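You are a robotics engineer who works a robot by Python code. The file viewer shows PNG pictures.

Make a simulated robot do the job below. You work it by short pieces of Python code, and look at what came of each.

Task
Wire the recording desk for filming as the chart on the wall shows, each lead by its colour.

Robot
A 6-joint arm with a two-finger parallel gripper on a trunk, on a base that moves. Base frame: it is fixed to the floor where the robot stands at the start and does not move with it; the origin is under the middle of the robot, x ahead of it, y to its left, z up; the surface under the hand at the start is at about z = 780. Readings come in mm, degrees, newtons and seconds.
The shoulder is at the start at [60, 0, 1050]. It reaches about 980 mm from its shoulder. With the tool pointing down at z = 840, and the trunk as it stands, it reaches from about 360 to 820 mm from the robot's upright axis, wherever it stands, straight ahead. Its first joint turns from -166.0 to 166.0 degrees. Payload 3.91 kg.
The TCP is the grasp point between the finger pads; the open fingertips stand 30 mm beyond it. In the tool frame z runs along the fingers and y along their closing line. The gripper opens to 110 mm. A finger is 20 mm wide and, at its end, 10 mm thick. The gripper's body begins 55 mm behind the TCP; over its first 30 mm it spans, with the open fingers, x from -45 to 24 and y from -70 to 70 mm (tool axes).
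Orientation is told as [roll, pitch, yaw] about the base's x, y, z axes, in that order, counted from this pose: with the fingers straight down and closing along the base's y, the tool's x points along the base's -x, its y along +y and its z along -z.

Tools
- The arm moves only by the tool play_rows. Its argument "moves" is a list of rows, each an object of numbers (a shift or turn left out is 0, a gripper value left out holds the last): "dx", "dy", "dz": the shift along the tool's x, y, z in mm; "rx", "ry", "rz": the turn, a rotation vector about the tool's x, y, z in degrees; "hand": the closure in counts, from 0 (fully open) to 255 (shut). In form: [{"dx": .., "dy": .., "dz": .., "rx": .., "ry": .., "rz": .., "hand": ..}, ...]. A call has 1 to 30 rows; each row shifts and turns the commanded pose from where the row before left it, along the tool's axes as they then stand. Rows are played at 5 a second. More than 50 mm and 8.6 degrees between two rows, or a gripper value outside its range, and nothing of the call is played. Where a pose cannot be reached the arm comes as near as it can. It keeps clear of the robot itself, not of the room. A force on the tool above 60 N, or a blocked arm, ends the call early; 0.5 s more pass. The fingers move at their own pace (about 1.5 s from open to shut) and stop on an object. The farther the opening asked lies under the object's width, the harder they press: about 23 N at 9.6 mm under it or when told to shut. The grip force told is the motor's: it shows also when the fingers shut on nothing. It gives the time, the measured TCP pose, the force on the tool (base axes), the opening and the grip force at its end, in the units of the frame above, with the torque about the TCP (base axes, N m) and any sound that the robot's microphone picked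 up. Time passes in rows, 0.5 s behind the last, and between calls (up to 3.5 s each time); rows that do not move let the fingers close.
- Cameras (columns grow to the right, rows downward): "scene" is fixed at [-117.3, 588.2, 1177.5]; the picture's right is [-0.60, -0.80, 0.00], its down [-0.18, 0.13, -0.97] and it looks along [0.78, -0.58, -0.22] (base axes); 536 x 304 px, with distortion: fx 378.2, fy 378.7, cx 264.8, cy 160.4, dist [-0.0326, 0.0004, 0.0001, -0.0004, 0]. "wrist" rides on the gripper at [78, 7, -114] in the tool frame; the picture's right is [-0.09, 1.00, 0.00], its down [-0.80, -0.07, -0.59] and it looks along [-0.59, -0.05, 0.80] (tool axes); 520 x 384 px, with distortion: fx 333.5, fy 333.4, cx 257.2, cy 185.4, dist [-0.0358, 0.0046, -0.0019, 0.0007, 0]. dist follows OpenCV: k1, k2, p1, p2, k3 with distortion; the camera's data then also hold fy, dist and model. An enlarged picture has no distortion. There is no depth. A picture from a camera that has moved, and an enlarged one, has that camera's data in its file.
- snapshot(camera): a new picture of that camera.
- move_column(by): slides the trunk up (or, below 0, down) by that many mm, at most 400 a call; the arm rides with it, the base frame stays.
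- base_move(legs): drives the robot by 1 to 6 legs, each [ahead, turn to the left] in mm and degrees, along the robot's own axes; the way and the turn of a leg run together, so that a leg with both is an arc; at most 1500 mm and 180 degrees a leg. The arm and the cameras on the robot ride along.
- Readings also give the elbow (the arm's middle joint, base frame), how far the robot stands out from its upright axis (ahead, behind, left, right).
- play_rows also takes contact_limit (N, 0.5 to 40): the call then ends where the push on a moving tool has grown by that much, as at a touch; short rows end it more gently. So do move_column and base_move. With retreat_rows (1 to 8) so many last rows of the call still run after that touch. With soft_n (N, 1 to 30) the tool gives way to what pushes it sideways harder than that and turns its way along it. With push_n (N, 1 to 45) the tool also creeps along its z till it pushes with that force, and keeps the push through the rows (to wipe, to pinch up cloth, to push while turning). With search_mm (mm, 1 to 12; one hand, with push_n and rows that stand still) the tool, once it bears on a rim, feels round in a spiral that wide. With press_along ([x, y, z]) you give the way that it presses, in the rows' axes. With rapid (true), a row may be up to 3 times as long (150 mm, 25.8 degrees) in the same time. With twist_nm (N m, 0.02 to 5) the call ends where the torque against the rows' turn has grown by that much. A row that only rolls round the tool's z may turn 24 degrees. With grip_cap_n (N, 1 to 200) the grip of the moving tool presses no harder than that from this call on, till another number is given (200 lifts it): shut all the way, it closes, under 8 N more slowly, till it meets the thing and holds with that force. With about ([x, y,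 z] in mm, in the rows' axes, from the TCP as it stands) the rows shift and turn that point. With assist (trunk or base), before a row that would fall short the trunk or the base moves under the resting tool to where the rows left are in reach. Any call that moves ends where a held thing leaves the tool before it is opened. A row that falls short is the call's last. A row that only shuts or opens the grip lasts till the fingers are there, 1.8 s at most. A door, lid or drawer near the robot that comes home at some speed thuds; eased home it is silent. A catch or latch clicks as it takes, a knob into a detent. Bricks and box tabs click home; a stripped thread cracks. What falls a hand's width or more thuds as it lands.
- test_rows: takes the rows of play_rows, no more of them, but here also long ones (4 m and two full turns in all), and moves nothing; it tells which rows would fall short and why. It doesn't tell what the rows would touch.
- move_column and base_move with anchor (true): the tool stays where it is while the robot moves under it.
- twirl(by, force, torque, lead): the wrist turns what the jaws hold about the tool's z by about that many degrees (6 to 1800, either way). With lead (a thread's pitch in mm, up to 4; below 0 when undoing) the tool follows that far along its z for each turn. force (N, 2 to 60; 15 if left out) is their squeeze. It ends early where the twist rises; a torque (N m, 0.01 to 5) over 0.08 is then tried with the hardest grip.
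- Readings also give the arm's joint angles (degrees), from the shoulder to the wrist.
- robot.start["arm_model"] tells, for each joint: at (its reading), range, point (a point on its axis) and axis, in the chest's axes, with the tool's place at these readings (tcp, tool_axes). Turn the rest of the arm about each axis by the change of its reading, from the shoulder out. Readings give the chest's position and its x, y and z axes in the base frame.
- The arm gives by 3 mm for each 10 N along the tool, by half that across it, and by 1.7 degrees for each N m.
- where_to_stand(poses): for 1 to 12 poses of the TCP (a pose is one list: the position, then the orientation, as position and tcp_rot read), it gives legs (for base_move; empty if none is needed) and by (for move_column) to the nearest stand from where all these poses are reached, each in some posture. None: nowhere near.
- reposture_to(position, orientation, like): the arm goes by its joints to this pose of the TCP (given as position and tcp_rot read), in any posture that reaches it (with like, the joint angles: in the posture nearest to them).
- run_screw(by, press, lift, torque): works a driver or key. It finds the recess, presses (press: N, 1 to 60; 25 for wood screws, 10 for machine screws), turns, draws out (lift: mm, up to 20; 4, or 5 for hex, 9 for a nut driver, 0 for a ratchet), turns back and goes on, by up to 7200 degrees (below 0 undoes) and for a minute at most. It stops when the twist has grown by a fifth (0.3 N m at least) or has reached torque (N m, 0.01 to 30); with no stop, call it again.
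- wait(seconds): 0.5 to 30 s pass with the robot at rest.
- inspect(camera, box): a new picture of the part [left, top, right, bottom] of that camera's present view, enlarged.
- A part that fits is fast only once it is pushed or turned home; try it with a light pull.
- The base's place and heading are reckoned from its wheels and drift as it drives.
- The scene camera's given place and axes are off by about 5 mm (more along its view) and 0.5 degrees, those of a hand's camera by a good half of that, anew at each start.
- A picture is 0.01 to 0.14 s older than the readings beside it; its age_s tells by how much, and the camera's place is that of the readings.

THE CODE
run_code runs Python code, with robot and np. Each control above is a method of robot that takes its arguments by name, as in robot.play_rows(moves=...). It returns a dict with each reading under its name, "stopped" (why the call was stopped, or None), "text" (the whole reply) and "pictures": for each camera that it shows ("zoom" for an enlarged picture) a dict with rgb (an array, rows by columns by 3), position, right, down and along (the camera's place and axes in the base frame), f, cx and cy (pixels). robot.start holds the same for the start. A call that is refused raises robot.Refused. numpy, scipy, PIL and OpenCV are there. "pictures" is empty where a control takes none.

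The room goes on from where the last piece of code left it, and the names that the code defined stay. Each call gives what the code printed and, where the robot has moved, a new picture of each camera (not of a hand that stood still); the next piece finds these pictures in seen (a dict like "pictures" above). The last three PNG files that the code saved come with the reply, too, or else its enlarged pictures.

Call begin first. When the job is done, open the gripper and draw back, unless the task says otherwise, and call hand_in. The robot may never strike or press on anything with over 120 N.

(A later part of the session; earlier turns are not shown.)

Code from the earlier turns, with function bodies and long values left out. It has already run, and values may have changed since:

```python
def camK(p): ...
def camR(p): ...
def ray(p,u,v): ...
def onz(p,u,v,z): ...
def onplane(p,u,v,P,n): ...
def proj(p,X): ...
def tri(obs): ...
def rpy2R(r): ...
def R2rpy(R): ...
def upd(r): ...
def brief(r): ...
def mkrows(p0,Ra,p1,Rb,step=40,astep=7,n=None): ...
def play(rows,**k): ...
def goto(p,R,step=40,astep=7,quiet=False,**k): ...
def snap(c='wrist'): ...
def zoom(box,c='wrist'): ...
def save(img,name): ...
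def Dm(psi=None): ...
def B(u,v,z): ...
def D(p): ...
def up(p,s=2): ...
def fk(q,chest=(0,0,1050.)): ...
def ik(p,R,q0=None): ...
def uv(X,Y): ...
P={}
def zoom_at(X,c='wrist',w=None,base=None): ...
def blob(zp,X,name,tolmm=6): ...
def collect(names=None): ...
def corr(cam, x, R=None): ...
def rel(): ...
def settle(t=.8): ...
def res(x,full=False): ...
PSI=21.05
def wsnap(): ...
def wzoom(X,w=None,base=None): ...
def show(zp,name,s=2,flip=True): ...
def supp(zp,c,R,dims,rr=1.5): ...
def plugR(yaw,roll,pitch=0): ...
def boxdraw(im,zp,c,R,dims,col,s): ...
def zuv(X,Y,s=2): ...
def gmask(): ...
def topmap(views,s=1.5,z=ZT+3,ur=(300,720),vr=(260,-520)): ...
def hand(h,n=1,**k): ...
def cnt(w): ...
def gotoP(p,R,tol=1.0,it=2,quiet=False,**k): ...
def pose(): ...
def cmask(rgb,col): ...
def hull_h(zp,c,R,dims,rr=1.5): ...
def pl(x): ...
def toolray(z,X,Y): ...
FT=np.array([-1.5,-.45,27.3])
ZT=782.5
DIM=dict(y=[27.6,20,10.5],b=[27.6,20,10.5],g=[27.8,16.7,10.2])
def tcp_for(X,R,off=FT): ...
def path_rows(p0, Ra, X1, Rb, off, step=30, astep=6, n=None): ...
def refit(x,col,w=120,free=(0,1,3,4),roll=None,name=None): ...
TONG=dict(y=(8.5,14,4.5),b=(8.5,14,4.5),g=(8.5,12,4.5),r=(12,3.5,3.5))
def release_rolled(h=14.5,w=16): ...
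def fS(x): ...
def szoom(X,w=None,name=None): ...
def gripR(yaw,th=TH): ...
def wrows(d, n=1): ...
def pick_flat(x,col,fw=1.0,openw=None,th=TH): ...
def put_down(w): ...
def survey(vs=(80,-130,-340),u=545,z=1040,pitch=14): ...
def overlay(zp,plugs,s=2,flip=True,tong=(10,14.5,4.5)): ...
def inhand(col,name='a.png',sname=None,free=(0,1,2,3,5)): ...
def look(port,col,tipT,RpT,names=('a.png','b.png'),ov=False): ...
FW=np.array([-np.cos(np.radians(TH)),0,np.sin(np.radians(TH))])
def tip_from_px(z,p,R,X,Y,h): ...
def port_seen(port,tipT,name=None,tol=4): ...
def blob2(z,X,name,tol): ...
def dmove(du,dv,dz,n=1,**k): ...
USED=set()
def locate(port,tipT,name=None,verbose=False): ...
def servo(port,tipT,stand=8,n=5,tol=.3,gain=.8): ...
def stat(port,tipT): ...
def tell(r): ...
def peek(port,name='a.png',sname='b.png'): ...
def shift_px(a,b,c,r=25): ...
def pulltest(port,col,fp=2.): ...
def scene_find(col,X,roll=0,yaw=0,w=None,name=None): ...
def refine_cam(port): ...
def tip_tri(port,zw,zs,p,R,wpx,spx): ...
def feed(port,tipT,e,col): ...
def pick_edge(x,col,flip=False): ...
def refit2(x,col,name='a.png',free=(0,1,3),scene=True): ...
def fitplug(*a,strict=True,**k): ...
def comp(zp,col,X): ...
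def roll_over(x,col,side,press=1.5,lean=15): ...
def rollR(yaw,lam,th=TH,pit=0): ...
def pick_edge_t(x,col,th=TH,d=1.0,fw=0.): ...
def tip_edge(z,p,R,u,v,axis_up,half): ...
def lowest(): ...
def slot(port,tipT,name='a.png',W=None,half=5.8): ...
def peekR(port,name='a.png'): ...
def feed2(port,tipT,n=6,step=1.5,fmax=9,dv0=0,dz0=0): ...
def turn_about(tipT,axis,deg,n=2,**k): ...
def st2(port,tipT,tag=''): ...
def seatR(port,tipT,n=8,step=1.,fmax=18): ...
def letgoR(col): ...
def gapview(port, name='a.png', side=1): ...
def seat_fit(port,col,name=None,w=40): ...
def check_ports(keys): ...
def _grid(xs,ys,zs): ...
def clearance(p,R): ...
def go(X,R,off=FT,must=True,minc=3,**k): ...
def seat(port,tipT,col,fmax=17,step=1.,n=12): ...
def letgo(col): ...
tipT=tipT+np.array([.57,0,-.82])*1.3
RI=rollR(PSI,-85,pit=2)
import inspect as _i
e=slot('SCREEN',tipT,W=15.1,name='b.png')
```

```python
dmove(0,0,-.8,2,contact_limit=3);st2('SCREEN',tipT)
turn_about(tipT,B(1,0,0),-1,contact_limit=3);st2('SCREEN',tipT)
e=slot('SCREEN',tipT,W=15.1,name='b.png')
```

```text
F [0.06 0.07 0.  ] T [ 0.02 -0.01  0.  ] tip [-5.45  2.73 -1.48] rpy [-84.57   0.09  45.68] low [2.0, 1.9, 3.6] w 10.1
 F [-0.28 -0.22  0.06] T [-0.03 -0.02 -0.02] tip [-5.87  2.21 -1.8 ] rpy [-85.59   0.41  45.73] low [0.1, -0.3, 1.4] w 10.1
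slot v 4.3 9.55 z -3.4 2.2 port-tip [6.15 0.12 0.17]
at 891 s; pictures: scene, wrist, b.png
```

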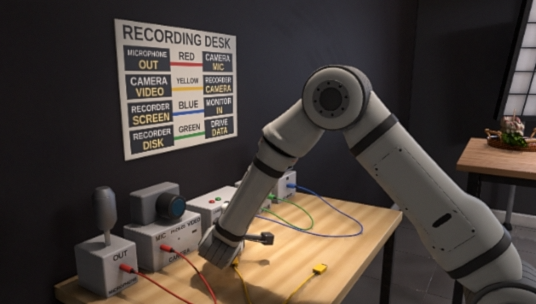

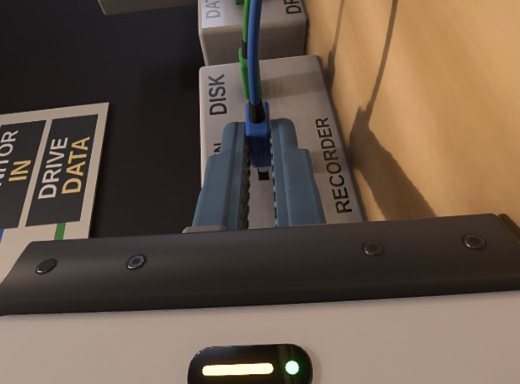

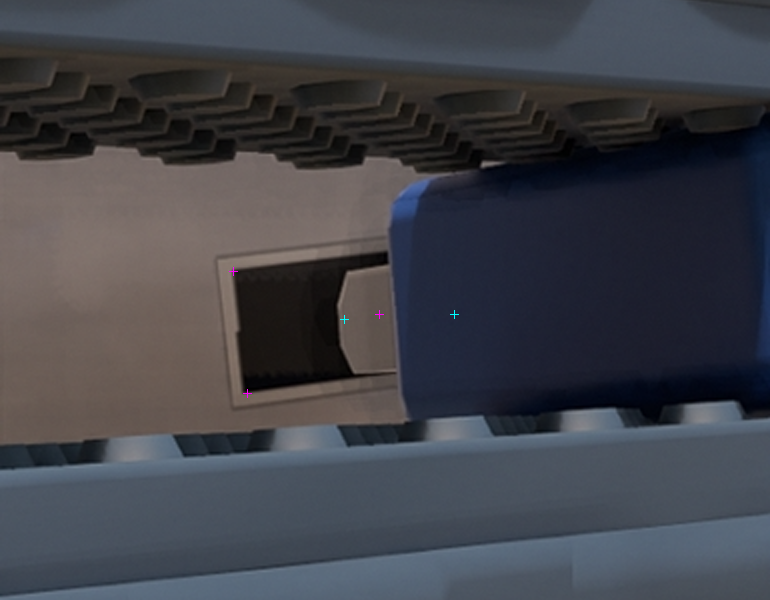

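```python
play([dict(hand=255.),dict()],grip_cap_n=12)
r=dmove(8.5,0,0,12,contact_limit=5);print(r['stopped'])
st2('SCREEN',tipT)
peekR('SCREEN')
```

```text
None
 F [-1.43  0.29  0.68] T [-0.   -0.01 -0.07] tip [ 1.58  2.94 -1.02] rpy [-85.6    0.29  45.66] low [0.7, 0.5, 2.1] w 10.3
at 895 s; pictures: scene, wrist, a.png
```

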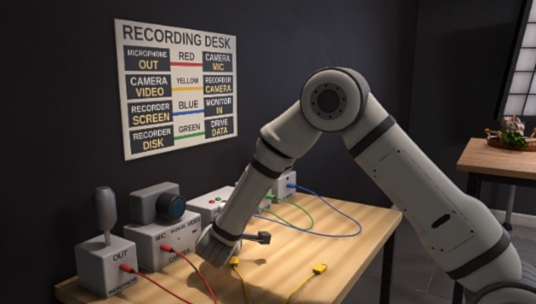

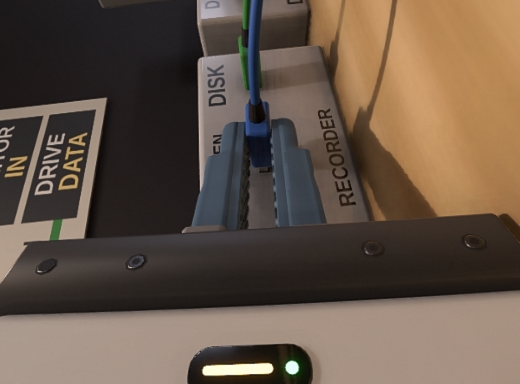

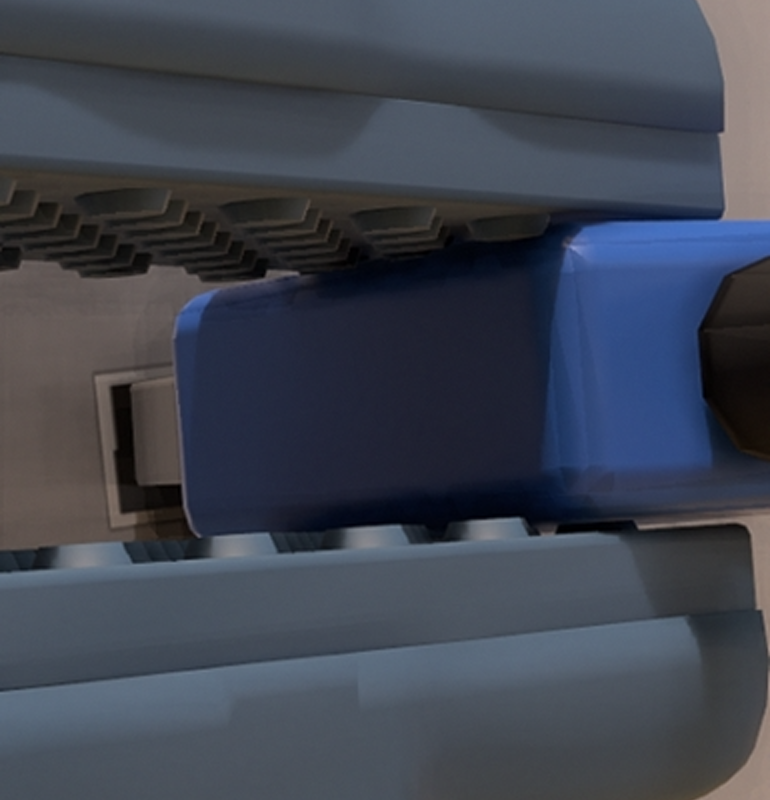

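```python
r=turn_about(tipT,B(1,0,0),-.8,contact_limit=3);print(r['stopped']);F=st2('SCREEN',tipT)
if F[2]<2.5:
    feed2('SCREEN',tipT,n=5,step=1.2,fmax=11.5)
print(lowest())
peekR('SCREEN')
```

```text
None
 F [-1.63  1.33  0.2 ] T [-0.02 -0.03  0.02] tip [ 1.21  2.91 -1.52] rpy [-86.1    0.31  45.66] low [-0.6, -0.9, 0.6] w 10.3
F [-3.56  1.06  0.16] T [-0.01 -0.03 -0.07] tip [ 2.13  1.79 -0.95] w 10.3 None
F [-8.41  0.94  0.21] T [-0.03  0.   -0.19] tip [ 3.14  1.86 -0.99] w 10.3 None
F [-7.52  1.85  0.14] T [-0.08 -0.   -0.16] tip [ 4.09  2.73 -0.82] w 10.3 None
F [-9.32  0.7   0.28] T [-0.06  0.03 -0.22] tip [ 4.39  2.45 -0.88] w 10.3 None
F [-9.41  0.76  1.67] T [-0.13 -0.01 -0.25] tip [ 5.31  2.07 -1.7 ] w 10.2 None
[-1.4, -1.7, -0.3]
at 905 s; pictures: scene, wrist, a.png
```

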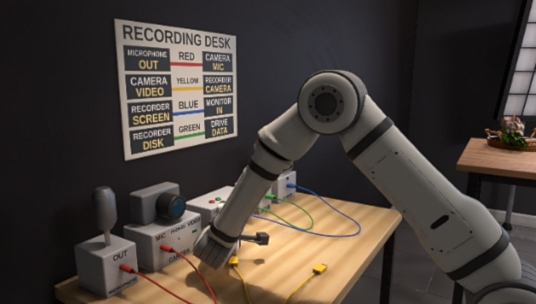

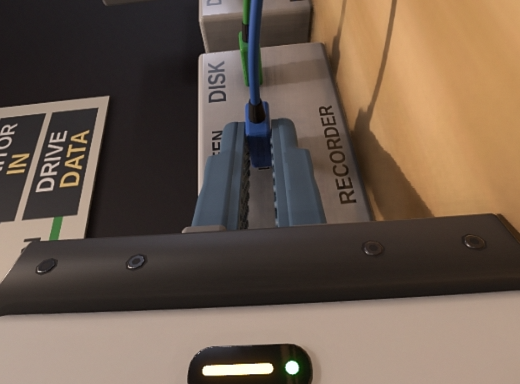

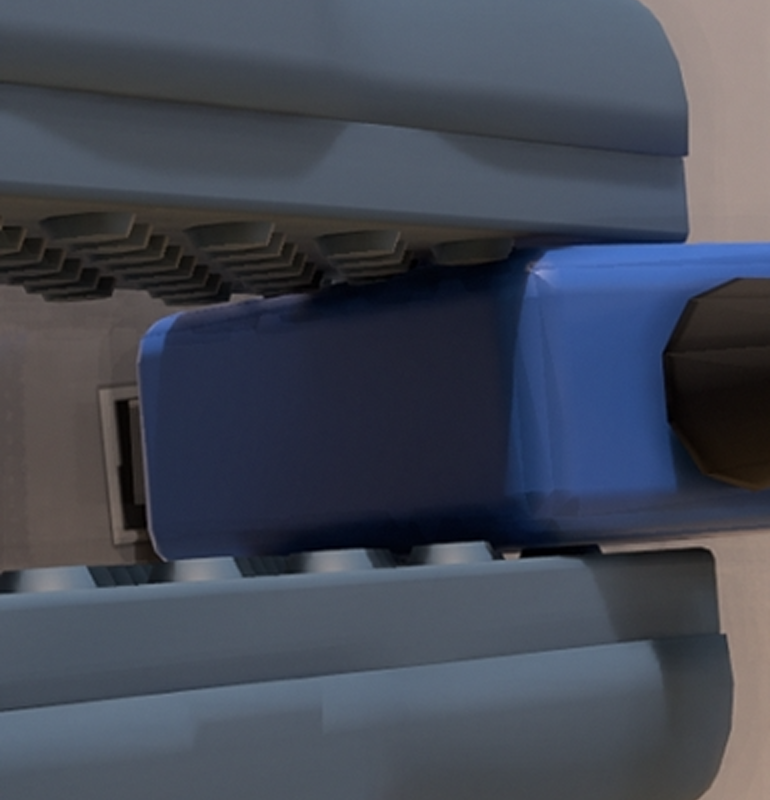

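```python
play([dict(hand=255.),dict()],grip_cap_n=18)
seatR('SCREEN',tipT)
print(lowest())
peekR('SCREEN')
```

```text
F [-11.44  -0.17  -0.13] T [-0.07  0.03 -0.29] tip [ 5.96  2.56 -0.47] advance 0.41 None
F [-12.13  -1.41   0.41] T [-0.04  0.01 -0.35] tip [ 6.49  2.37 -0.6 ] advance 2.04 None
F [-10.96  -0.12   0.3 ] T [-0.03  0.09 -0.34] tip [ 7.59  2.61 -0.73] advance 3.34 None
F [-11.27  -0.54   0.44] T [-0.03 -0.02 -0.25] tip [10.07  2.49 -1.84] advance 4.56 None
F [-13.27  -0.58   0.53] T [-0.06 -0.05 -0.33] tip [10.13  2.44 -1.81] advance 4.63 None
F [-16.83   0.25   2.59] T [-0.03 -0.1  -0.39] tip [ 9.42  3.03 -1.55] advance 4.77 None
F [-19.53  -0.63   0.35] T [ 0.22  0.05 -0.32] tip [ 9.76  2.04 -1.49] advance 4.74 None
[-0.9, -1.3, 0.2]
at 914 s; pictures: scene, wrist, a.png
```

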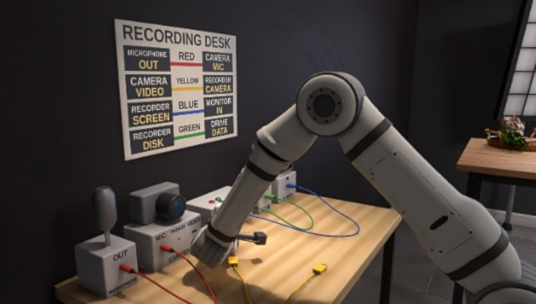

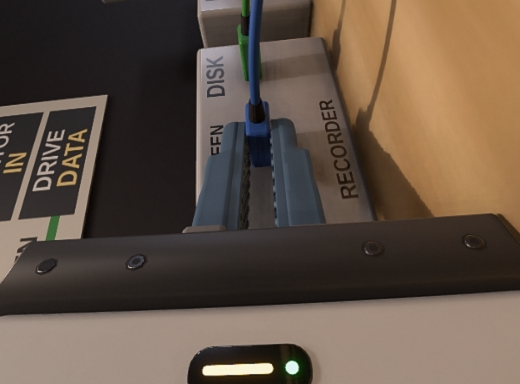

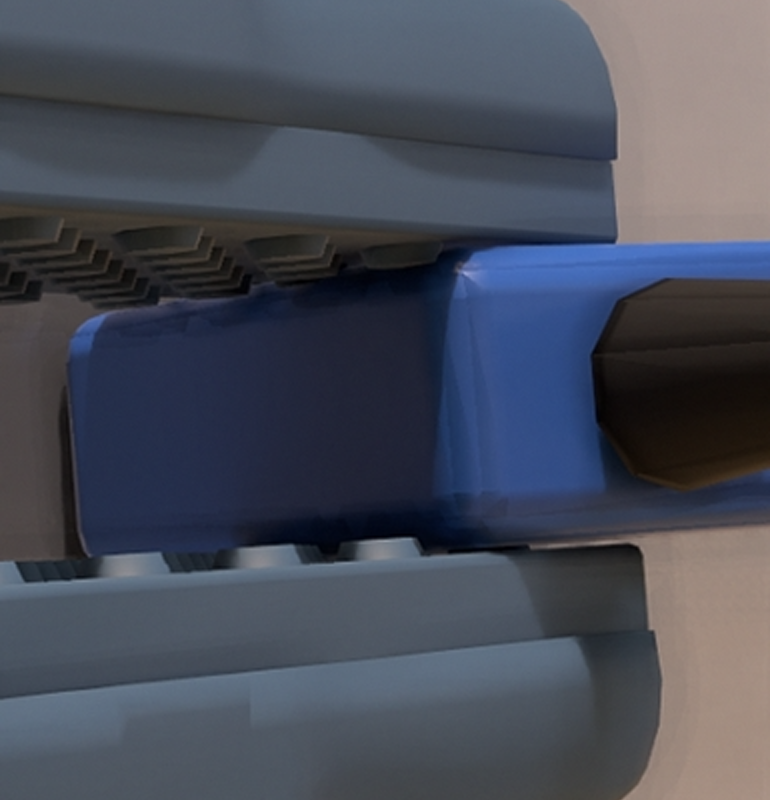

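```python
print(TONG,DIM)
letgoR('b');USED.add('SCREEN')
print(D(pose()[0]),lowest())
szoom(P['SCREEN']-B(20,0,0),160,'b.png')
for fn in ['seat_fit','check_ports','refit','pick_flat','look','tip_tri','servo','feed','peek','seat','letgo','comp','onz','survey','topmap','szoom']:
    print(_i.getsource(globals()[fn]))
```

```text
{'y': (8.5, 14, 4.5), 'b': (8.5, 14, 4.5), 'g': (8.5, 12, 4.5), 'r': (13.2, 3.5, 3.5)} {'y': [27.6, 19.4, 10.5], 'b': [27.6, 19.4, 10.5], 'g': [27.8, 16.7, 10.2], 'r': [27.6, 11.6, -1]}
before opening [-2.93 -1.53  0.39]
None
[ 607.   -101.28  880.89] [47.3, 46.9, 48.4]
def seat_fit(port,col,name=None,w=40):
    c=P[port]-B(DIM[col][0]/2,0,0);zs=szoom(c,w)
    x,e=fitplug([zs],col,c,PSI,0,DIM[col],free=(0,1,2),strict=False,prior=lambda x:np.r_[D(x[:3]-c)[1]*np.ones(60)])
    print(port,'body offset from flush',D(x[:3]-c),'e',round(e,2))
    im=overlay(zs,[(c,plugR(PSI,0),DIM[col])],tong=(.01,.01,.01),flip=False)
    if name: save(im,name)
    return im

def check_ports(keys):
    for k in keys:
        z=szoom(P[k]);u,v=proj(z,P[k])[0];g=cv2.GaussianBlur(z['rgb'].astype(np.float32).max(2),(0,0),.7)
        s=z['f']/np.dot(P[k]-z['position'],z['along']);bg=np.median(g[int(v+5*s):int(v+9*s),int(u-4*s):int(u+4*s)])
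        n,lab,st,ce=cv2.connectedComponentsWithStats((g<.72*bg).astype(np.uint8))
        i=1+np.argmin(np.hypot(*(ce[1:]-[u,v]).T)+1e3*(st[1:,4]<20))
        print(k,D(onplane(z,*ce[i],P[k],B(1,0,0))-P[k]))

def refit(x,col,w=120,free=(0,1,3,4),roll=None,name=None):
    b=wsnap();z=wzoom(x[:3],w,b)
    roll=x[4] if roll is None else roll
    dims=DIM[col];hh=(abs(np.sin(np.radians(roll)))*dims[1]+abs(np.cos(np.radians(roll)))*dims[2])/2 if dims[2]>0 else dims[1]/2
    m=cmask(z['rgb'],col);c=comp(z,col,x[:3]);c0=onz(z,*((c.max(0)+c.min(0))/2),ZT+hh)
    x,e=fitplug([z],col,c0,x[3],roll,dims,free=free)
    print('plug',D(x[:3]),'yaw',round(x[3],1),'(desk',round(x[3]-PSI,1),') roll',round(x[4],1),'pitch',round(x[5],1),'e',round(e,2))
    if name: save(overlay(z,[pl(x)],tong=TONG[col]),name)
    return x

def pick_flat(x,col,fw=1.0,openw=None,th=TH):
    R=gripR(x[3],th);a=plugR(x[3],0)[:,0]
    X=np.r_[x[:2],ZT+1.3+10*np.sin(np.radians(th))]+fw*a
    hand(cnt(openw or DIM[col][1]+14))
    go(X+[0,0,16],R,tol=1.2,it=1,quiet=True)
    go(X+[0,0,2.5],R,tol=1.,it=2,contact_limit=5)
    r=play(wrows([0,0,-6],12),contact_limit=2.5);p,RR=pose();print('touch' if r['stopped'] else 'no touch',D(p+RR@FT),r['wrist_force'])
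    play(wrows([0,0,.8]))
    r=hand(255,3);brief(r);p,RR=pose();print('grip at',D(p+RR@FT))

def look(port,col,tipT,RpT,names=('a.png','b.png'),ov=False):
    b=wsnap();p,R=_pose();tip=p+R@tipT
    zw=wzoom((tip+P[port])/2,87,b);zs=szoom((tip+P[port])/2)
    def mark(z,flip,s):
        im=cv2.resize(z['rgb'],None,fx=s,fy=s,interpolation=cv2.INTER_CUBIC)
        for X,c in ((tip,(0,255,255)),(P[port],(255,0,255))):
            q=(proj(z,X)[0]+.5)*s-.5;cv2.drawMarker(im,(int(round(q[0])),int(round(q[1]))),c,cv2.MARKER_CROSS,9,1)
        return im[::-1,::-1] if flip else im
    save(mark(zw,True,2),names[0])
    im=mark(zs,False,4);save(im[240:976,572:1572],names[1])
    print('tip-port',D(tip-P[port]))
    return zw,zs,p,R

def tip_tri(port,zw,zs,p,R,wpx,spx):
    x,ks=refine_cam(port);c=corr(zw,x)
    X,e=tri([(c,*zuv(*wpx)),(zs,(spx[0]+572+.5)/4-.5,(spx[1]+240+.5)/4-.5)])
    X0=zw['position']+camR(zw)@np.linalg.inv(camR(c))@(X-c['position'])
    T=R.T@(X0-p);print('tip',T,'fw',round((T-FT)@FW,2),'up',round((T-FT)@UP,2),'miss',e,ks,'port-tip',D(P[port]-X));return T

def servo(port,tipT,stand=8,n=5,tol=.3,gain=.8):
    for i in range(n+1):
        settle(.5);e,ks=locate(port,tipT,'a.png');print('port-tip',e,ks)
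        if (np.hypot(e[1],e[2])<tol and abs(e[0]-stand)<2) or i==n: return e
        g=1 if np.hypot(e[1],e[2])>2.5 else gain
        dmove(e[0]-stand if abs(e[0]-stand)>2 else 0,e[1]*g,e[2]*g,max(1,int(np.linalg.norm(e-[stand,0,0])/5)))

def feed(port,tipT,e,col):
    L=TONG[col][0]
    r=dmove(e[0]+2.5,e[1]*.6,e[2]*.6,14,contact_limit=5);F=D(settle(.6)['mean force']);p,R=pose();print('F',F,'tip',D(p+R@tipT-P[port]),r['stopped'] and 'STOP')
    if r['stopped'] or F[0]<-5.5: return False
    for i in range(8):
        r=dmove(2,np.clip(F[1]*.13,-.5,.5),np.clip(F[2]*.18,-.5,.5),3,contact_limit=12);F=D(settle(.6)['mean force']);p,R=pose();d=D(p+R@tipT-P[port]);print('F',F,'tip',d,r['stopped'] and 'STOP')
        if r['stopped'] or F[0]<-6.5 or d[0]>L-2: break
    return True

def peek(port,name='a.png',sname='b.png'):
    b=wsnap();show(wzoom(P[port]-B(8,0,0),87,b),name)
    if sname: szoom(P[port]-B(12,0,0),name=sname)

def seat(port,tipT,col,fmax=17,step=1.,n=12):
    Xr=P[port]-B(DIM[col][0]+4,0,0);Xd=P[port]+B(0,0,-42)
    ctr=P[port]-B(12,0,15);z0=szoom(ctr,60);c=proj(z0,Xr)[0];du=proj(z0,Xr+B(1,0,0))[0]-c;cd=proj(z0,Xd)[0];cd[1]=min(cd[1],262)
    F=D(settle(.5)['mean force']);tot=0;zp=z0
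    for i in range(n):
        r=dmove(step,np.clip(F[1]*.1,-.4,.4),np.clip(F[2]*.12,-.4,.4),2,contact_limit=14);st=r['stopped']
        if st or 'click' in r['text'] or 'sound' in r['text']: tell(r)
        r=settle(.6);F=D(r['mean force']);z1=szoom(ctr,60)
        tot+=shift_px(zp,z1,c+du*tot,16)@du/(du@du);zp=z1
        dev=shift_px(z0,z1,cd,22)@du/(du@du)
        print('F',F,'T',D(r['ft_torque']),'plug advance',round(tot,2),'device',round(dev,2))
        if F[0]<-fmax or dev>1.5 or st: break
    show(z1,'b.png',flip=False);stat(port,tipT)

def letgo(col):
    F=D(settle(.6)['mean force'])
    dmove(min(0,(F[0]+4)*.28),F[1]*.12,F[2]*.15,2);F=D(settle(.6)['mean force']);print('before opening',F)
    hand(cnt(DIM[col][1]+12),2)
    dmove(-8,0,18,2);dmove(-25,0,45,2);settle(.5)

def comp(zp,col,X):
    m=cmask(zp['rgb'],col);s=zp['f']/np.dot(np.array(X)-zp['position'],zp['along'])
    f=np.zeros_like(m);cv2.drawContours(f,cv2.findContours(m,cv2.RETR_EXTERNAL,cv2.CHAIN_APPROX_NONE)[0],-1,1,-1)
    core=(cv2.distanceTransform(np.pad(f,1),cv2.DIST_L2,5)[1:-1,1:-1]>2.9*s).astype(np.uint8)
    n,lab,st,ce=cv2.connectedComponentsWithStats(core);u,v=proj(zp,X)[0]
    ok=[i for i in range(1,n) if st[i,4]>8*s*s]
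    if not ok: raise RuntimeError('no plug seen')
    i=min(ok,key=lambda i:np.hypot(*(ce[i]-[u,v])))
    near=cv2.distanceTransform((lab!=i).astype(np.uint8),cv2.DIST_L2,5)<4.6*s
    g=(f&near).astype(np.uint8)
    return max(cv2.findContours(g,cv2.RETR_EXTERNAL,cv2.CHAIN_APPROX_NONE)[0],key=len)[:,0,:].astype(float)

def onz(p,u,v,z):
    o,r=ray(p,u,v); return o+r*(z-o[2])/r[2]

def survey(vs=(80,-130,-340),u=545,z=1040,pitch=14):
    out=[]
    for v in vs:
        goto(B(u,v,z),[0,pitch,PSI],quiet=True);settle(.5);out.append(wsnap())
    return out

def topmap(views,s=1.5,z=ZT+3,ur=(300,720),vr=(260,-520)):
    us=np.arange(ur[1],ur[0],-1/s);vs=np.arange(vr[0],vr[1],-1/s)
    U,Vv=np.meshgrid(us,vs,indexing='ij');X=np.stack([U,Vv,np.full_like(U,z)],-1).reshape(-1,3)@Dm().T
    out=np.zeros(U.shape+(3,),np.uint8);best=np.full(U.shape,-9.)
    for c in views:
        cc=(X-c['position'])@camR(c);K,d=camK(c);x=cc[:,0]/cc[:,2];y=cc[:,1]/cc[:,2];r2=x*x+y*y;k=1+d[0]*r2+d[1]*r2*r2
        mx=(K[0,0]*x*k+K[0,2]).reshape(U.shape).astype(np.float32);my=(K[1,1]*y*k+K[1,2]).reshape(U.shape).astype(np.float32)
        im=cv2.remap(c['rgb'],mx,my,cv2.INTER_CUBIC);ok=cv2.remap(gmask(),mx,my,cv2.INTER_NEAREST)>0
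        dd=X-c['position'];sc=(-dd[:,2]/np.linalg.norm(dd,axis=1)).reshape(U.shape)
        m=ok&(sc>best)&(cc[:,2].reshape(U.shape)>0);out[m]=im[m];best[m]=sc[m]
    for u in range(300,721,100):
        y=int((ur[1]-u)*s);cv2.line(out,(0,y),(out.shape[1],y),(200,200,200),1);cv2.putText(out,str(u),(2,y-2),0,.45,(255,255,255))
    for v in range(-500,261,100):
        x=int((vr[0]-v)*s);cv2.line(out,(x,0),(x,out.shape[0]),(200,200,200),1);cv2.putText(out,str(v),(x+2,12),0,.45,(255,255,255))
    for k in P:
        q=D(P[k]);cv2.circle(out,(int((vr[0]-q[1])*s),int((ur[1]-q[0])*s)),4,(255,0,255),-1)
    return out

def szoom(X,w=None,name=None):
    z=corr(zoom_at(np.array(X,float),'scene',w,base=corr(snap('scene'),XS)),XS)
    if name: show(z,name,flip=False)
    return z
at 921 s; pictures: scene, wrist, b.png
```

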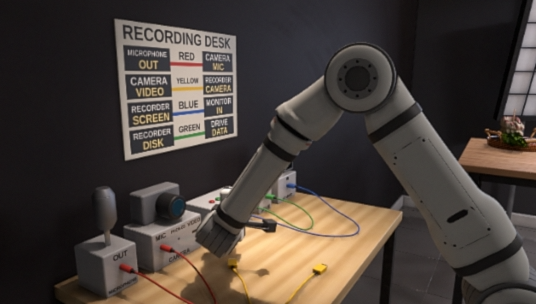

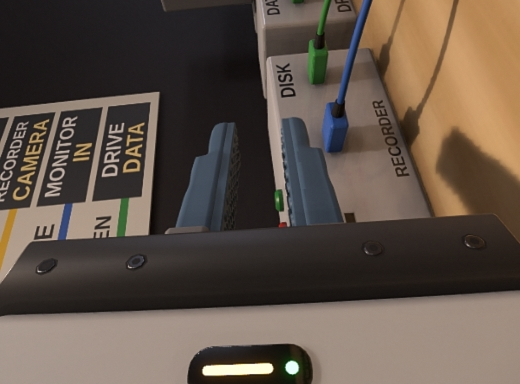

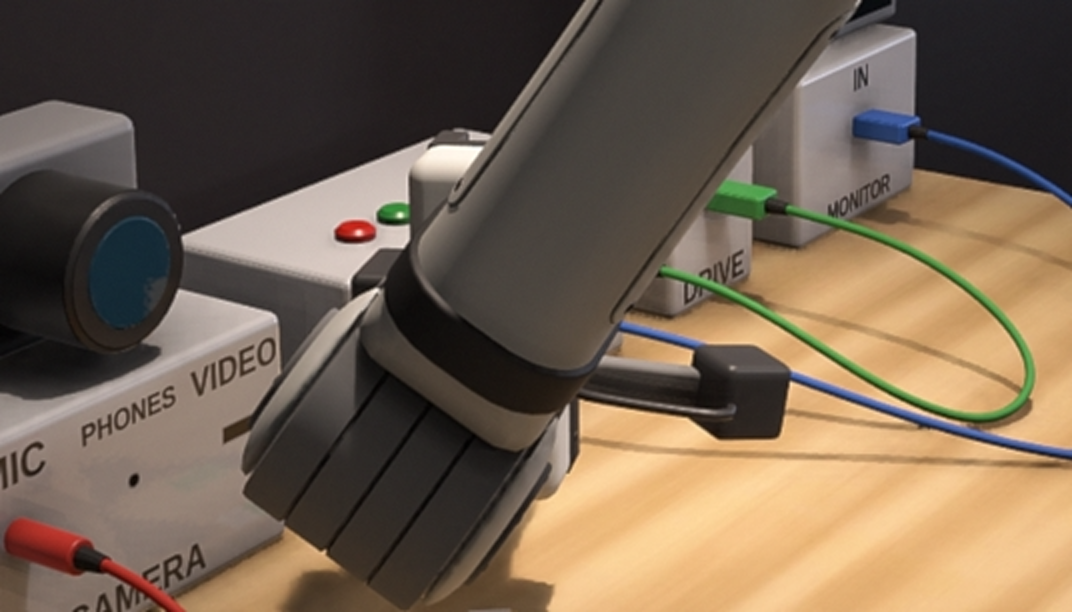

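```python
go(B(585,-130,900),RI,step=10)
go(B(570,-130,915),gripR(PSI),astep=5)
views=survey(vs=(-260,-60,100),u=520)
save(topmap(views),'a.png')
im=seat_fit('SCREEN','b','b.png')
check_ports(['CAMERA','VIDEO','PHONES'])
```

```text
at [ 584.89 -130.42  899.65] [-84.66  -0.43  46.05] err [-0.11 -0.42 -0.35] F [-0.33 -0.25 -0.49] w 20.0
at [ 569.85 -128.77  915.57] [ -0.31 -24.91  21.19] err [-0.15  1.23  0.57] F [0.59 0.12 0.11] w 20.0
SCREEN body offset from flush [-0.29 -0.    0.15] e 0.19
CAMERA [-0.  -0.2  0.1]
VIDEO [0.   0.09 0.06]
PHONES [0.   0.03 0.16]
at 933 s; pictures: scene, wrist, a.png, b.png
```

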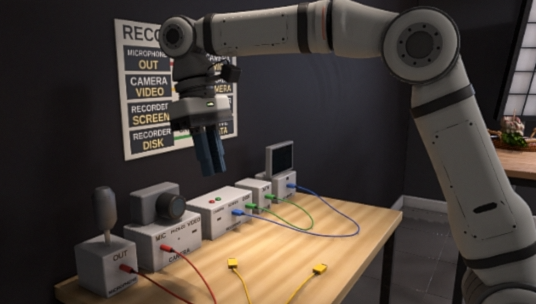

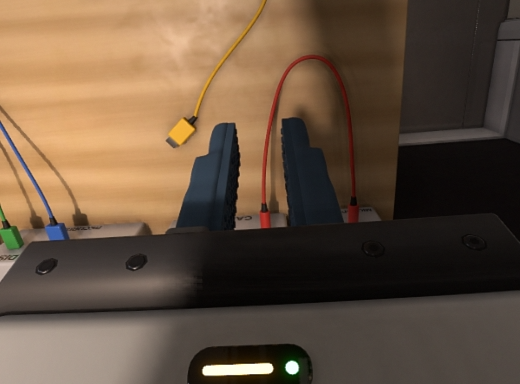

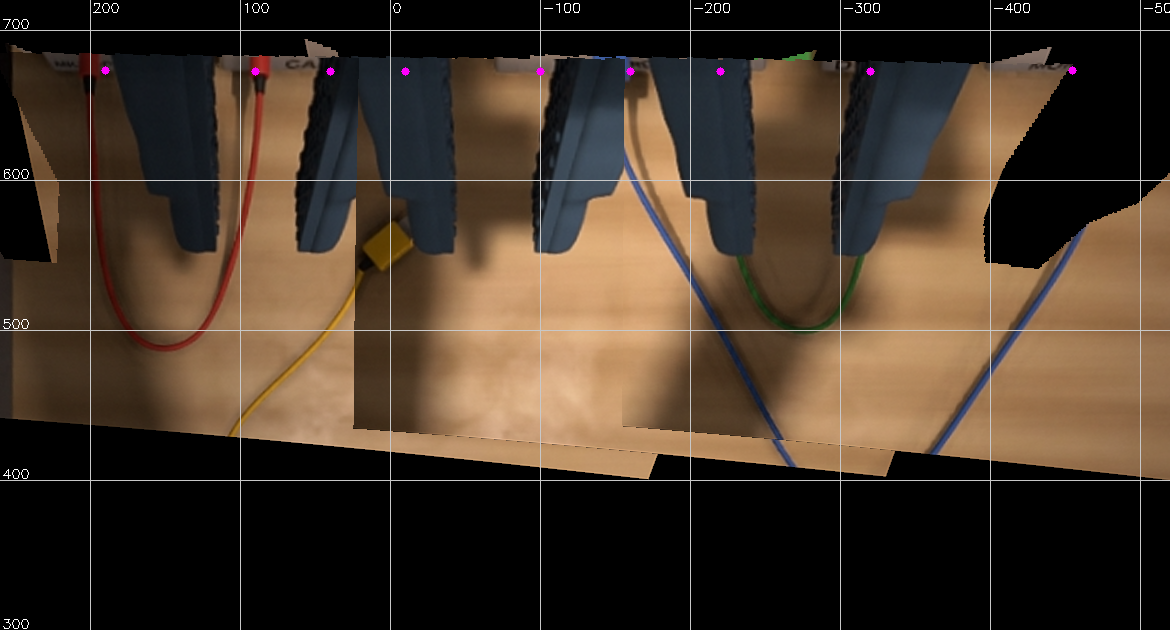

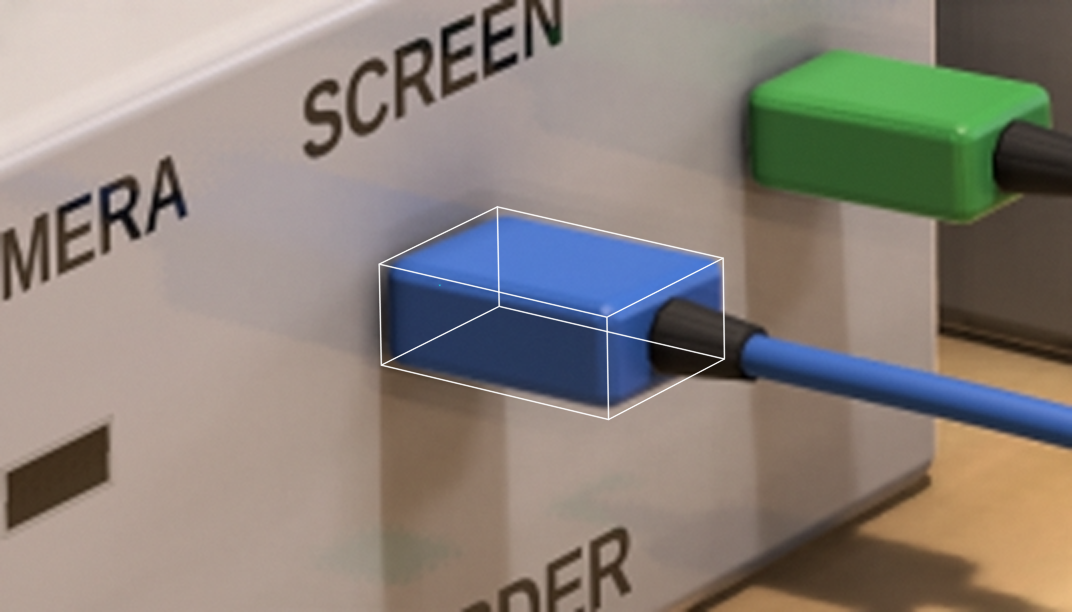

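```python
hand(cnt(45))
yaw=PSI-50
go(B(556,3,900),gripR(yaw),astep=6)
go(B(556,3,825),gripR(yaw))
settle(.5)
x=refit(np.r_[B(556,3,ZT+5.25),yaw,0,0,DIM['y']],'y',roll=0,free=(0,1,3),name='a.png')
```

```text
at [553.82   4.09 899.5 ] [ -0.06 -24.81 -28.74] err [-2.18  1.09 -0.5 ] F [0.07 0.02 0.01] w 45.2
at [554.78   2.49 826.22] [ -0.1  -25.37 -28.7 ] err [-1.22 -0.51  1.22] F [-0.13 -0.22 -0.11] w 45.2
plug [553.57  -1.24 787.75] yaw -28.8 (desk -49.8 ) roll 0.0 pitch 0.0 e 0.08
at 939 s; pictures: scene, wrist, a.png
```

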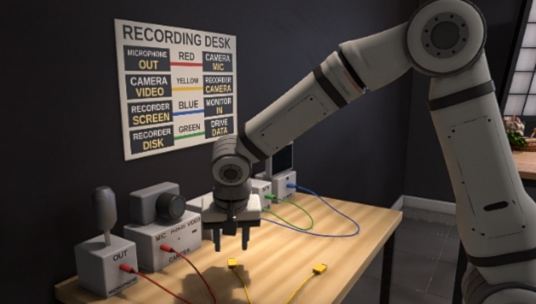

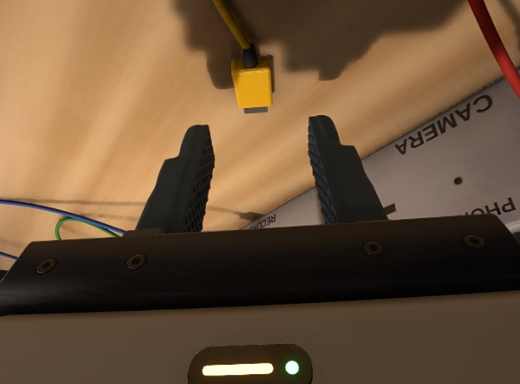

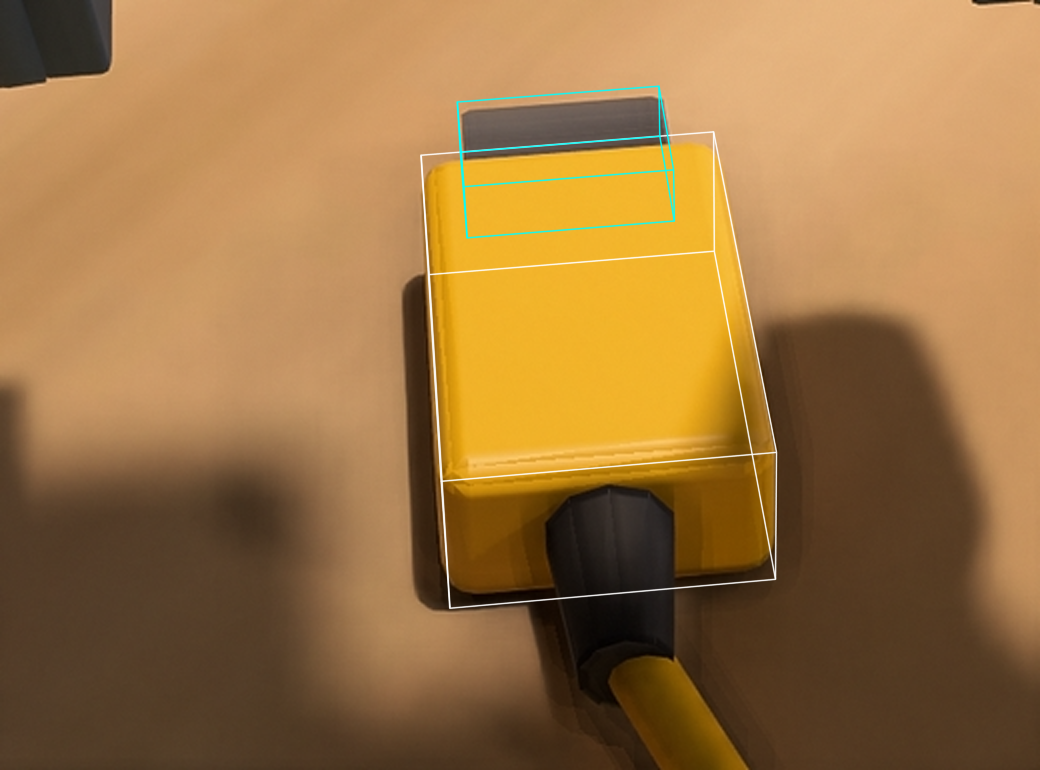

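```python
pick_flat(x,'y',fw=0,openw=32)
r=dmove(0,0,35,4);brief(r);settle(.5)
b=wsnap();p,R=pose();show(wzoom(p+R@(FT+8*FW),110,b),'a.png')
szoom(p+R@FT,70,'b.png');
```

```text
at [554.28  -1.35 790.78] [ -0.04 -24.87 -28.84] err [ 0.71 -0.11  0.25] F [ 0.1   0.01 -0.07] w 32.2
touch [554.53  -1.57 787.39] [-0.4, 0.1, 0.7]
t 949.6 pos [506.4, 203.8, 813.6] rot [-0.1, -24.9, -28.8] F [1.1, -0.5, 0.1] T [-0.01, -0.01, -0.01] w 19.1 gf 23.3 stop None
grip at [553.86  -1.76 789.27]
t 950.9 pos [507.0, 204.4, 846.8] rot [-0.1, -24.8, -28.8] F [-0.1, -1.2, -1.2] T [-0.02, 0.02, 0.01] w 19.1 gf 22.8 stop None
at 951 s; pictures: scene, wrist, a.png, b.png
```

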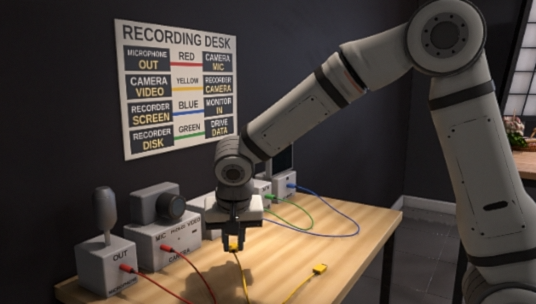

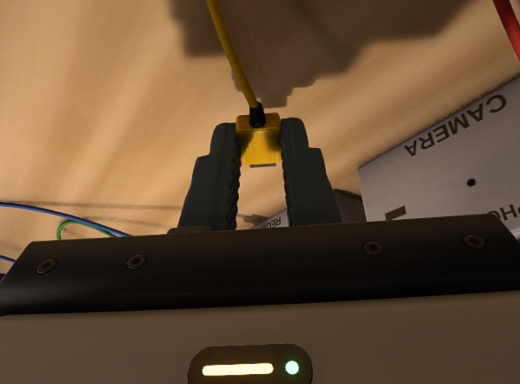

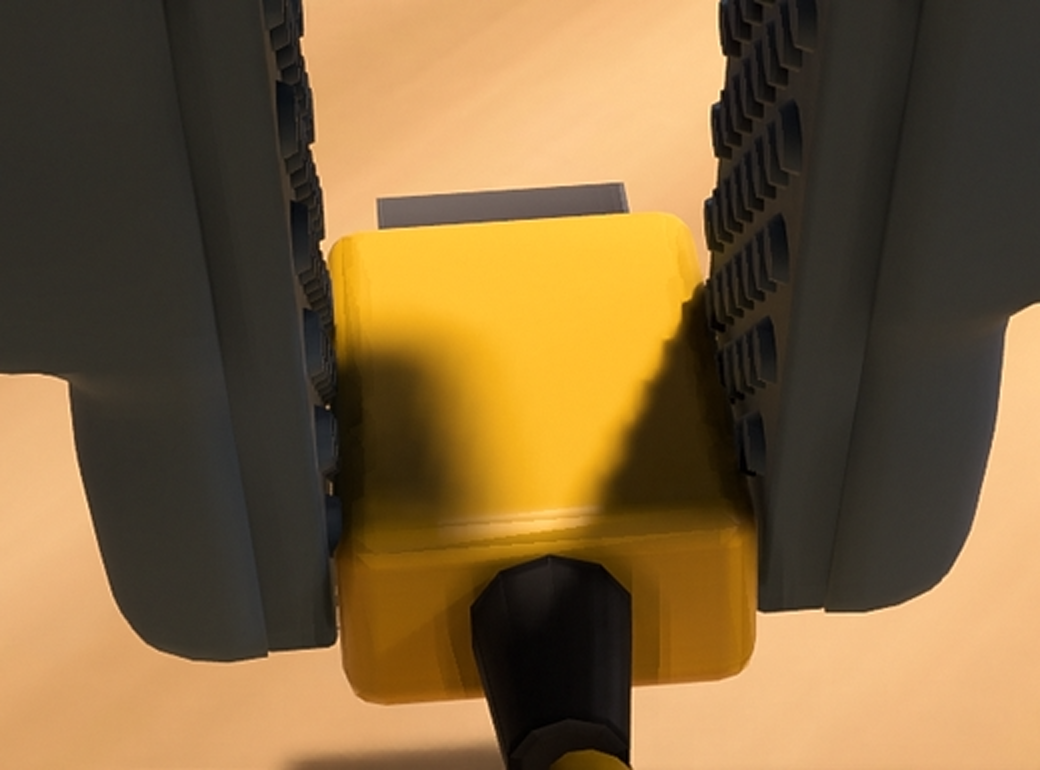

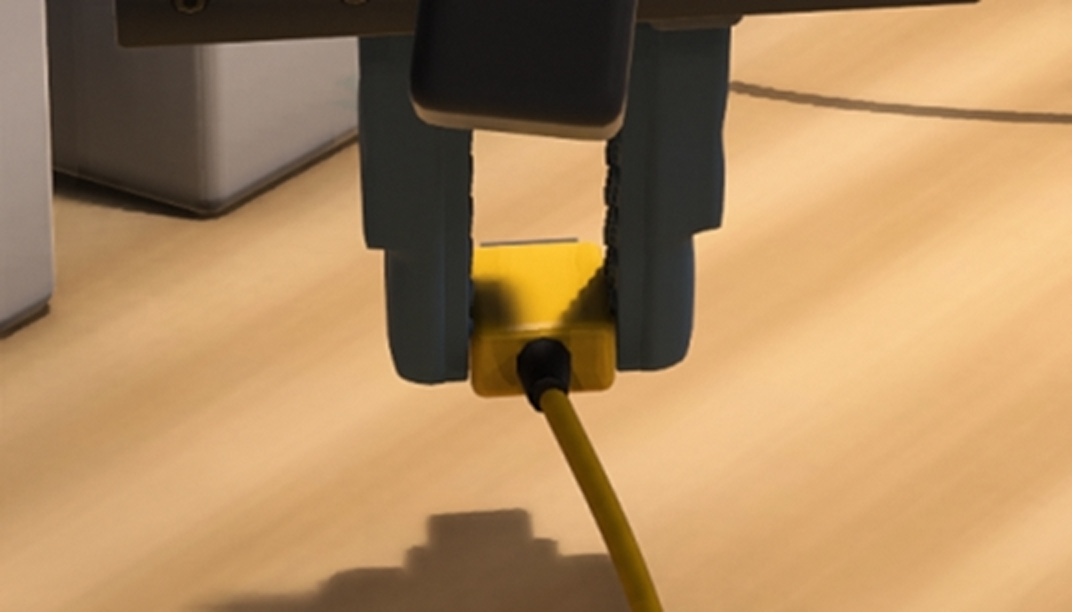

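```python
go(B(631,-10,832.5),gripR(PSI),step=12,astep=4)
settle(.5)
tipT=FT+22.3*FW+np.array([0,-.4,0])
zw,zs,p,R=look('VIDEO','y',tipT,None)
print(clearance(*pose()))
```

```text
at [630.76 -10.58 831.3 ] [ -0.03 -25.13  20.95] err [-0.24 -0.58 -1.2 ] F [ 0.26 -0.12 -0.25] w 19.1
tip-port [-18.94  -1.21  -0.  ]
34.01520974385873
at 955 s; pictures: scene, wrist, a.png, b.png
```

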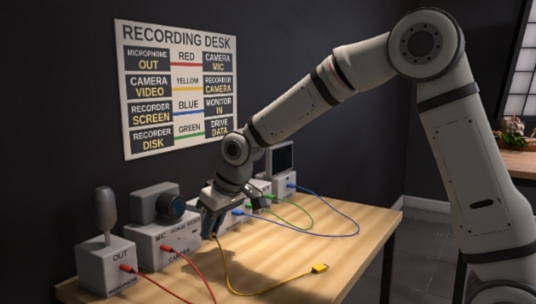

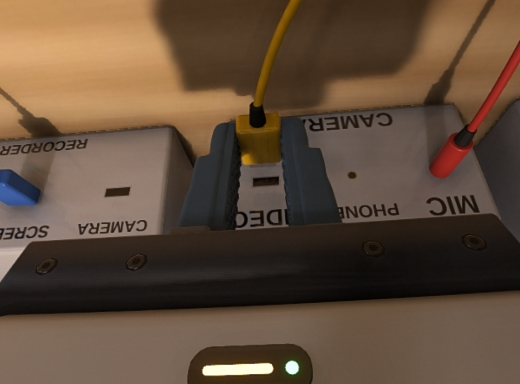

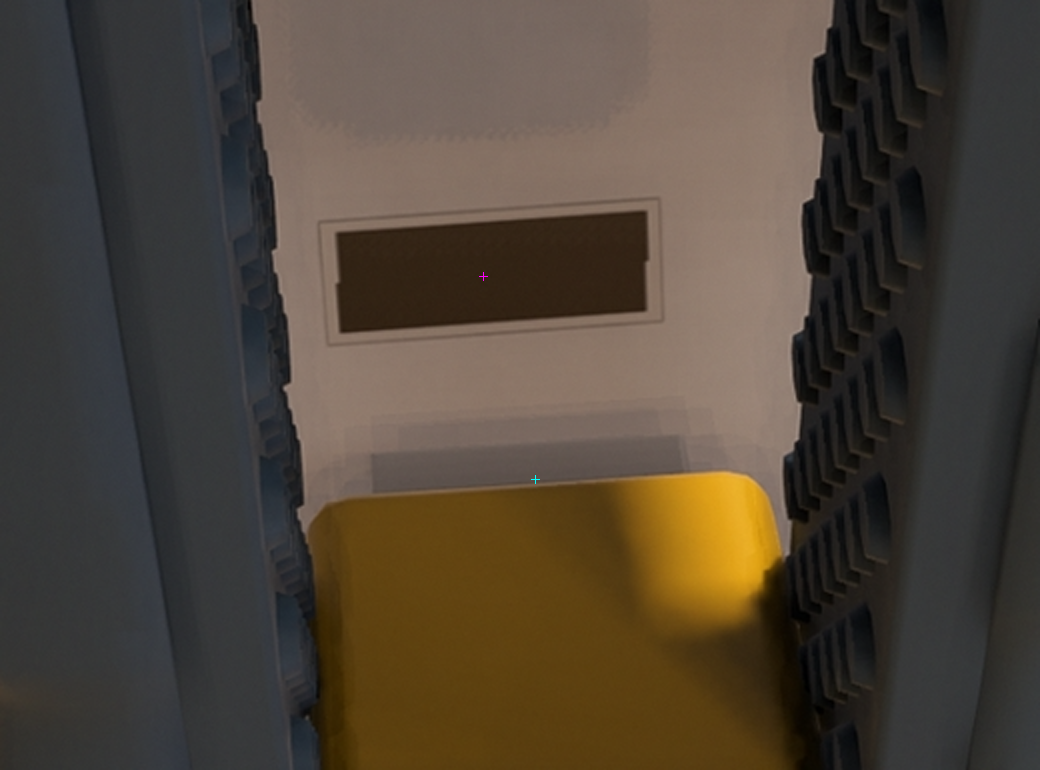

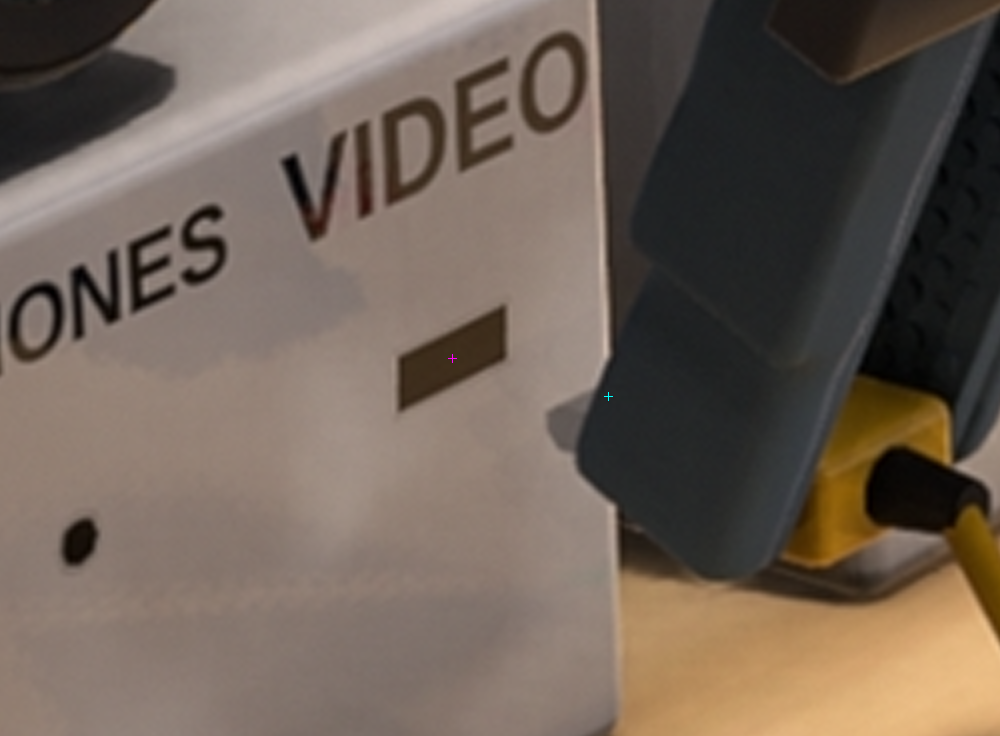

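```python
tipT=tip_tri('VIDEO',zw,zs,p,R,(528,469),(589,399))
e=servo('VIDEO',tipT,stand=10,n=4,tol=.45)
szoom(P['VIDEO']-B(8,0,0),name='b.png');
```

```text
tip [-23.25  -0.65  37.96] fw 24.22 up -0.46 miss [0.18, 0.18] ['CAMERA', 'VIDEO', 'PHONES'] port-tip [17.2   0.57  0.59]
port-tip [17.2   0.58  0.61] ['CAMERA', 'VIDEO', 'PHONES']
port-tip [10.13  0.3   0.06] ['CAMERA', 'VIDEO', 'PHONES']
at 957 s; pictures: scene, wrist, a.png, b.png
```

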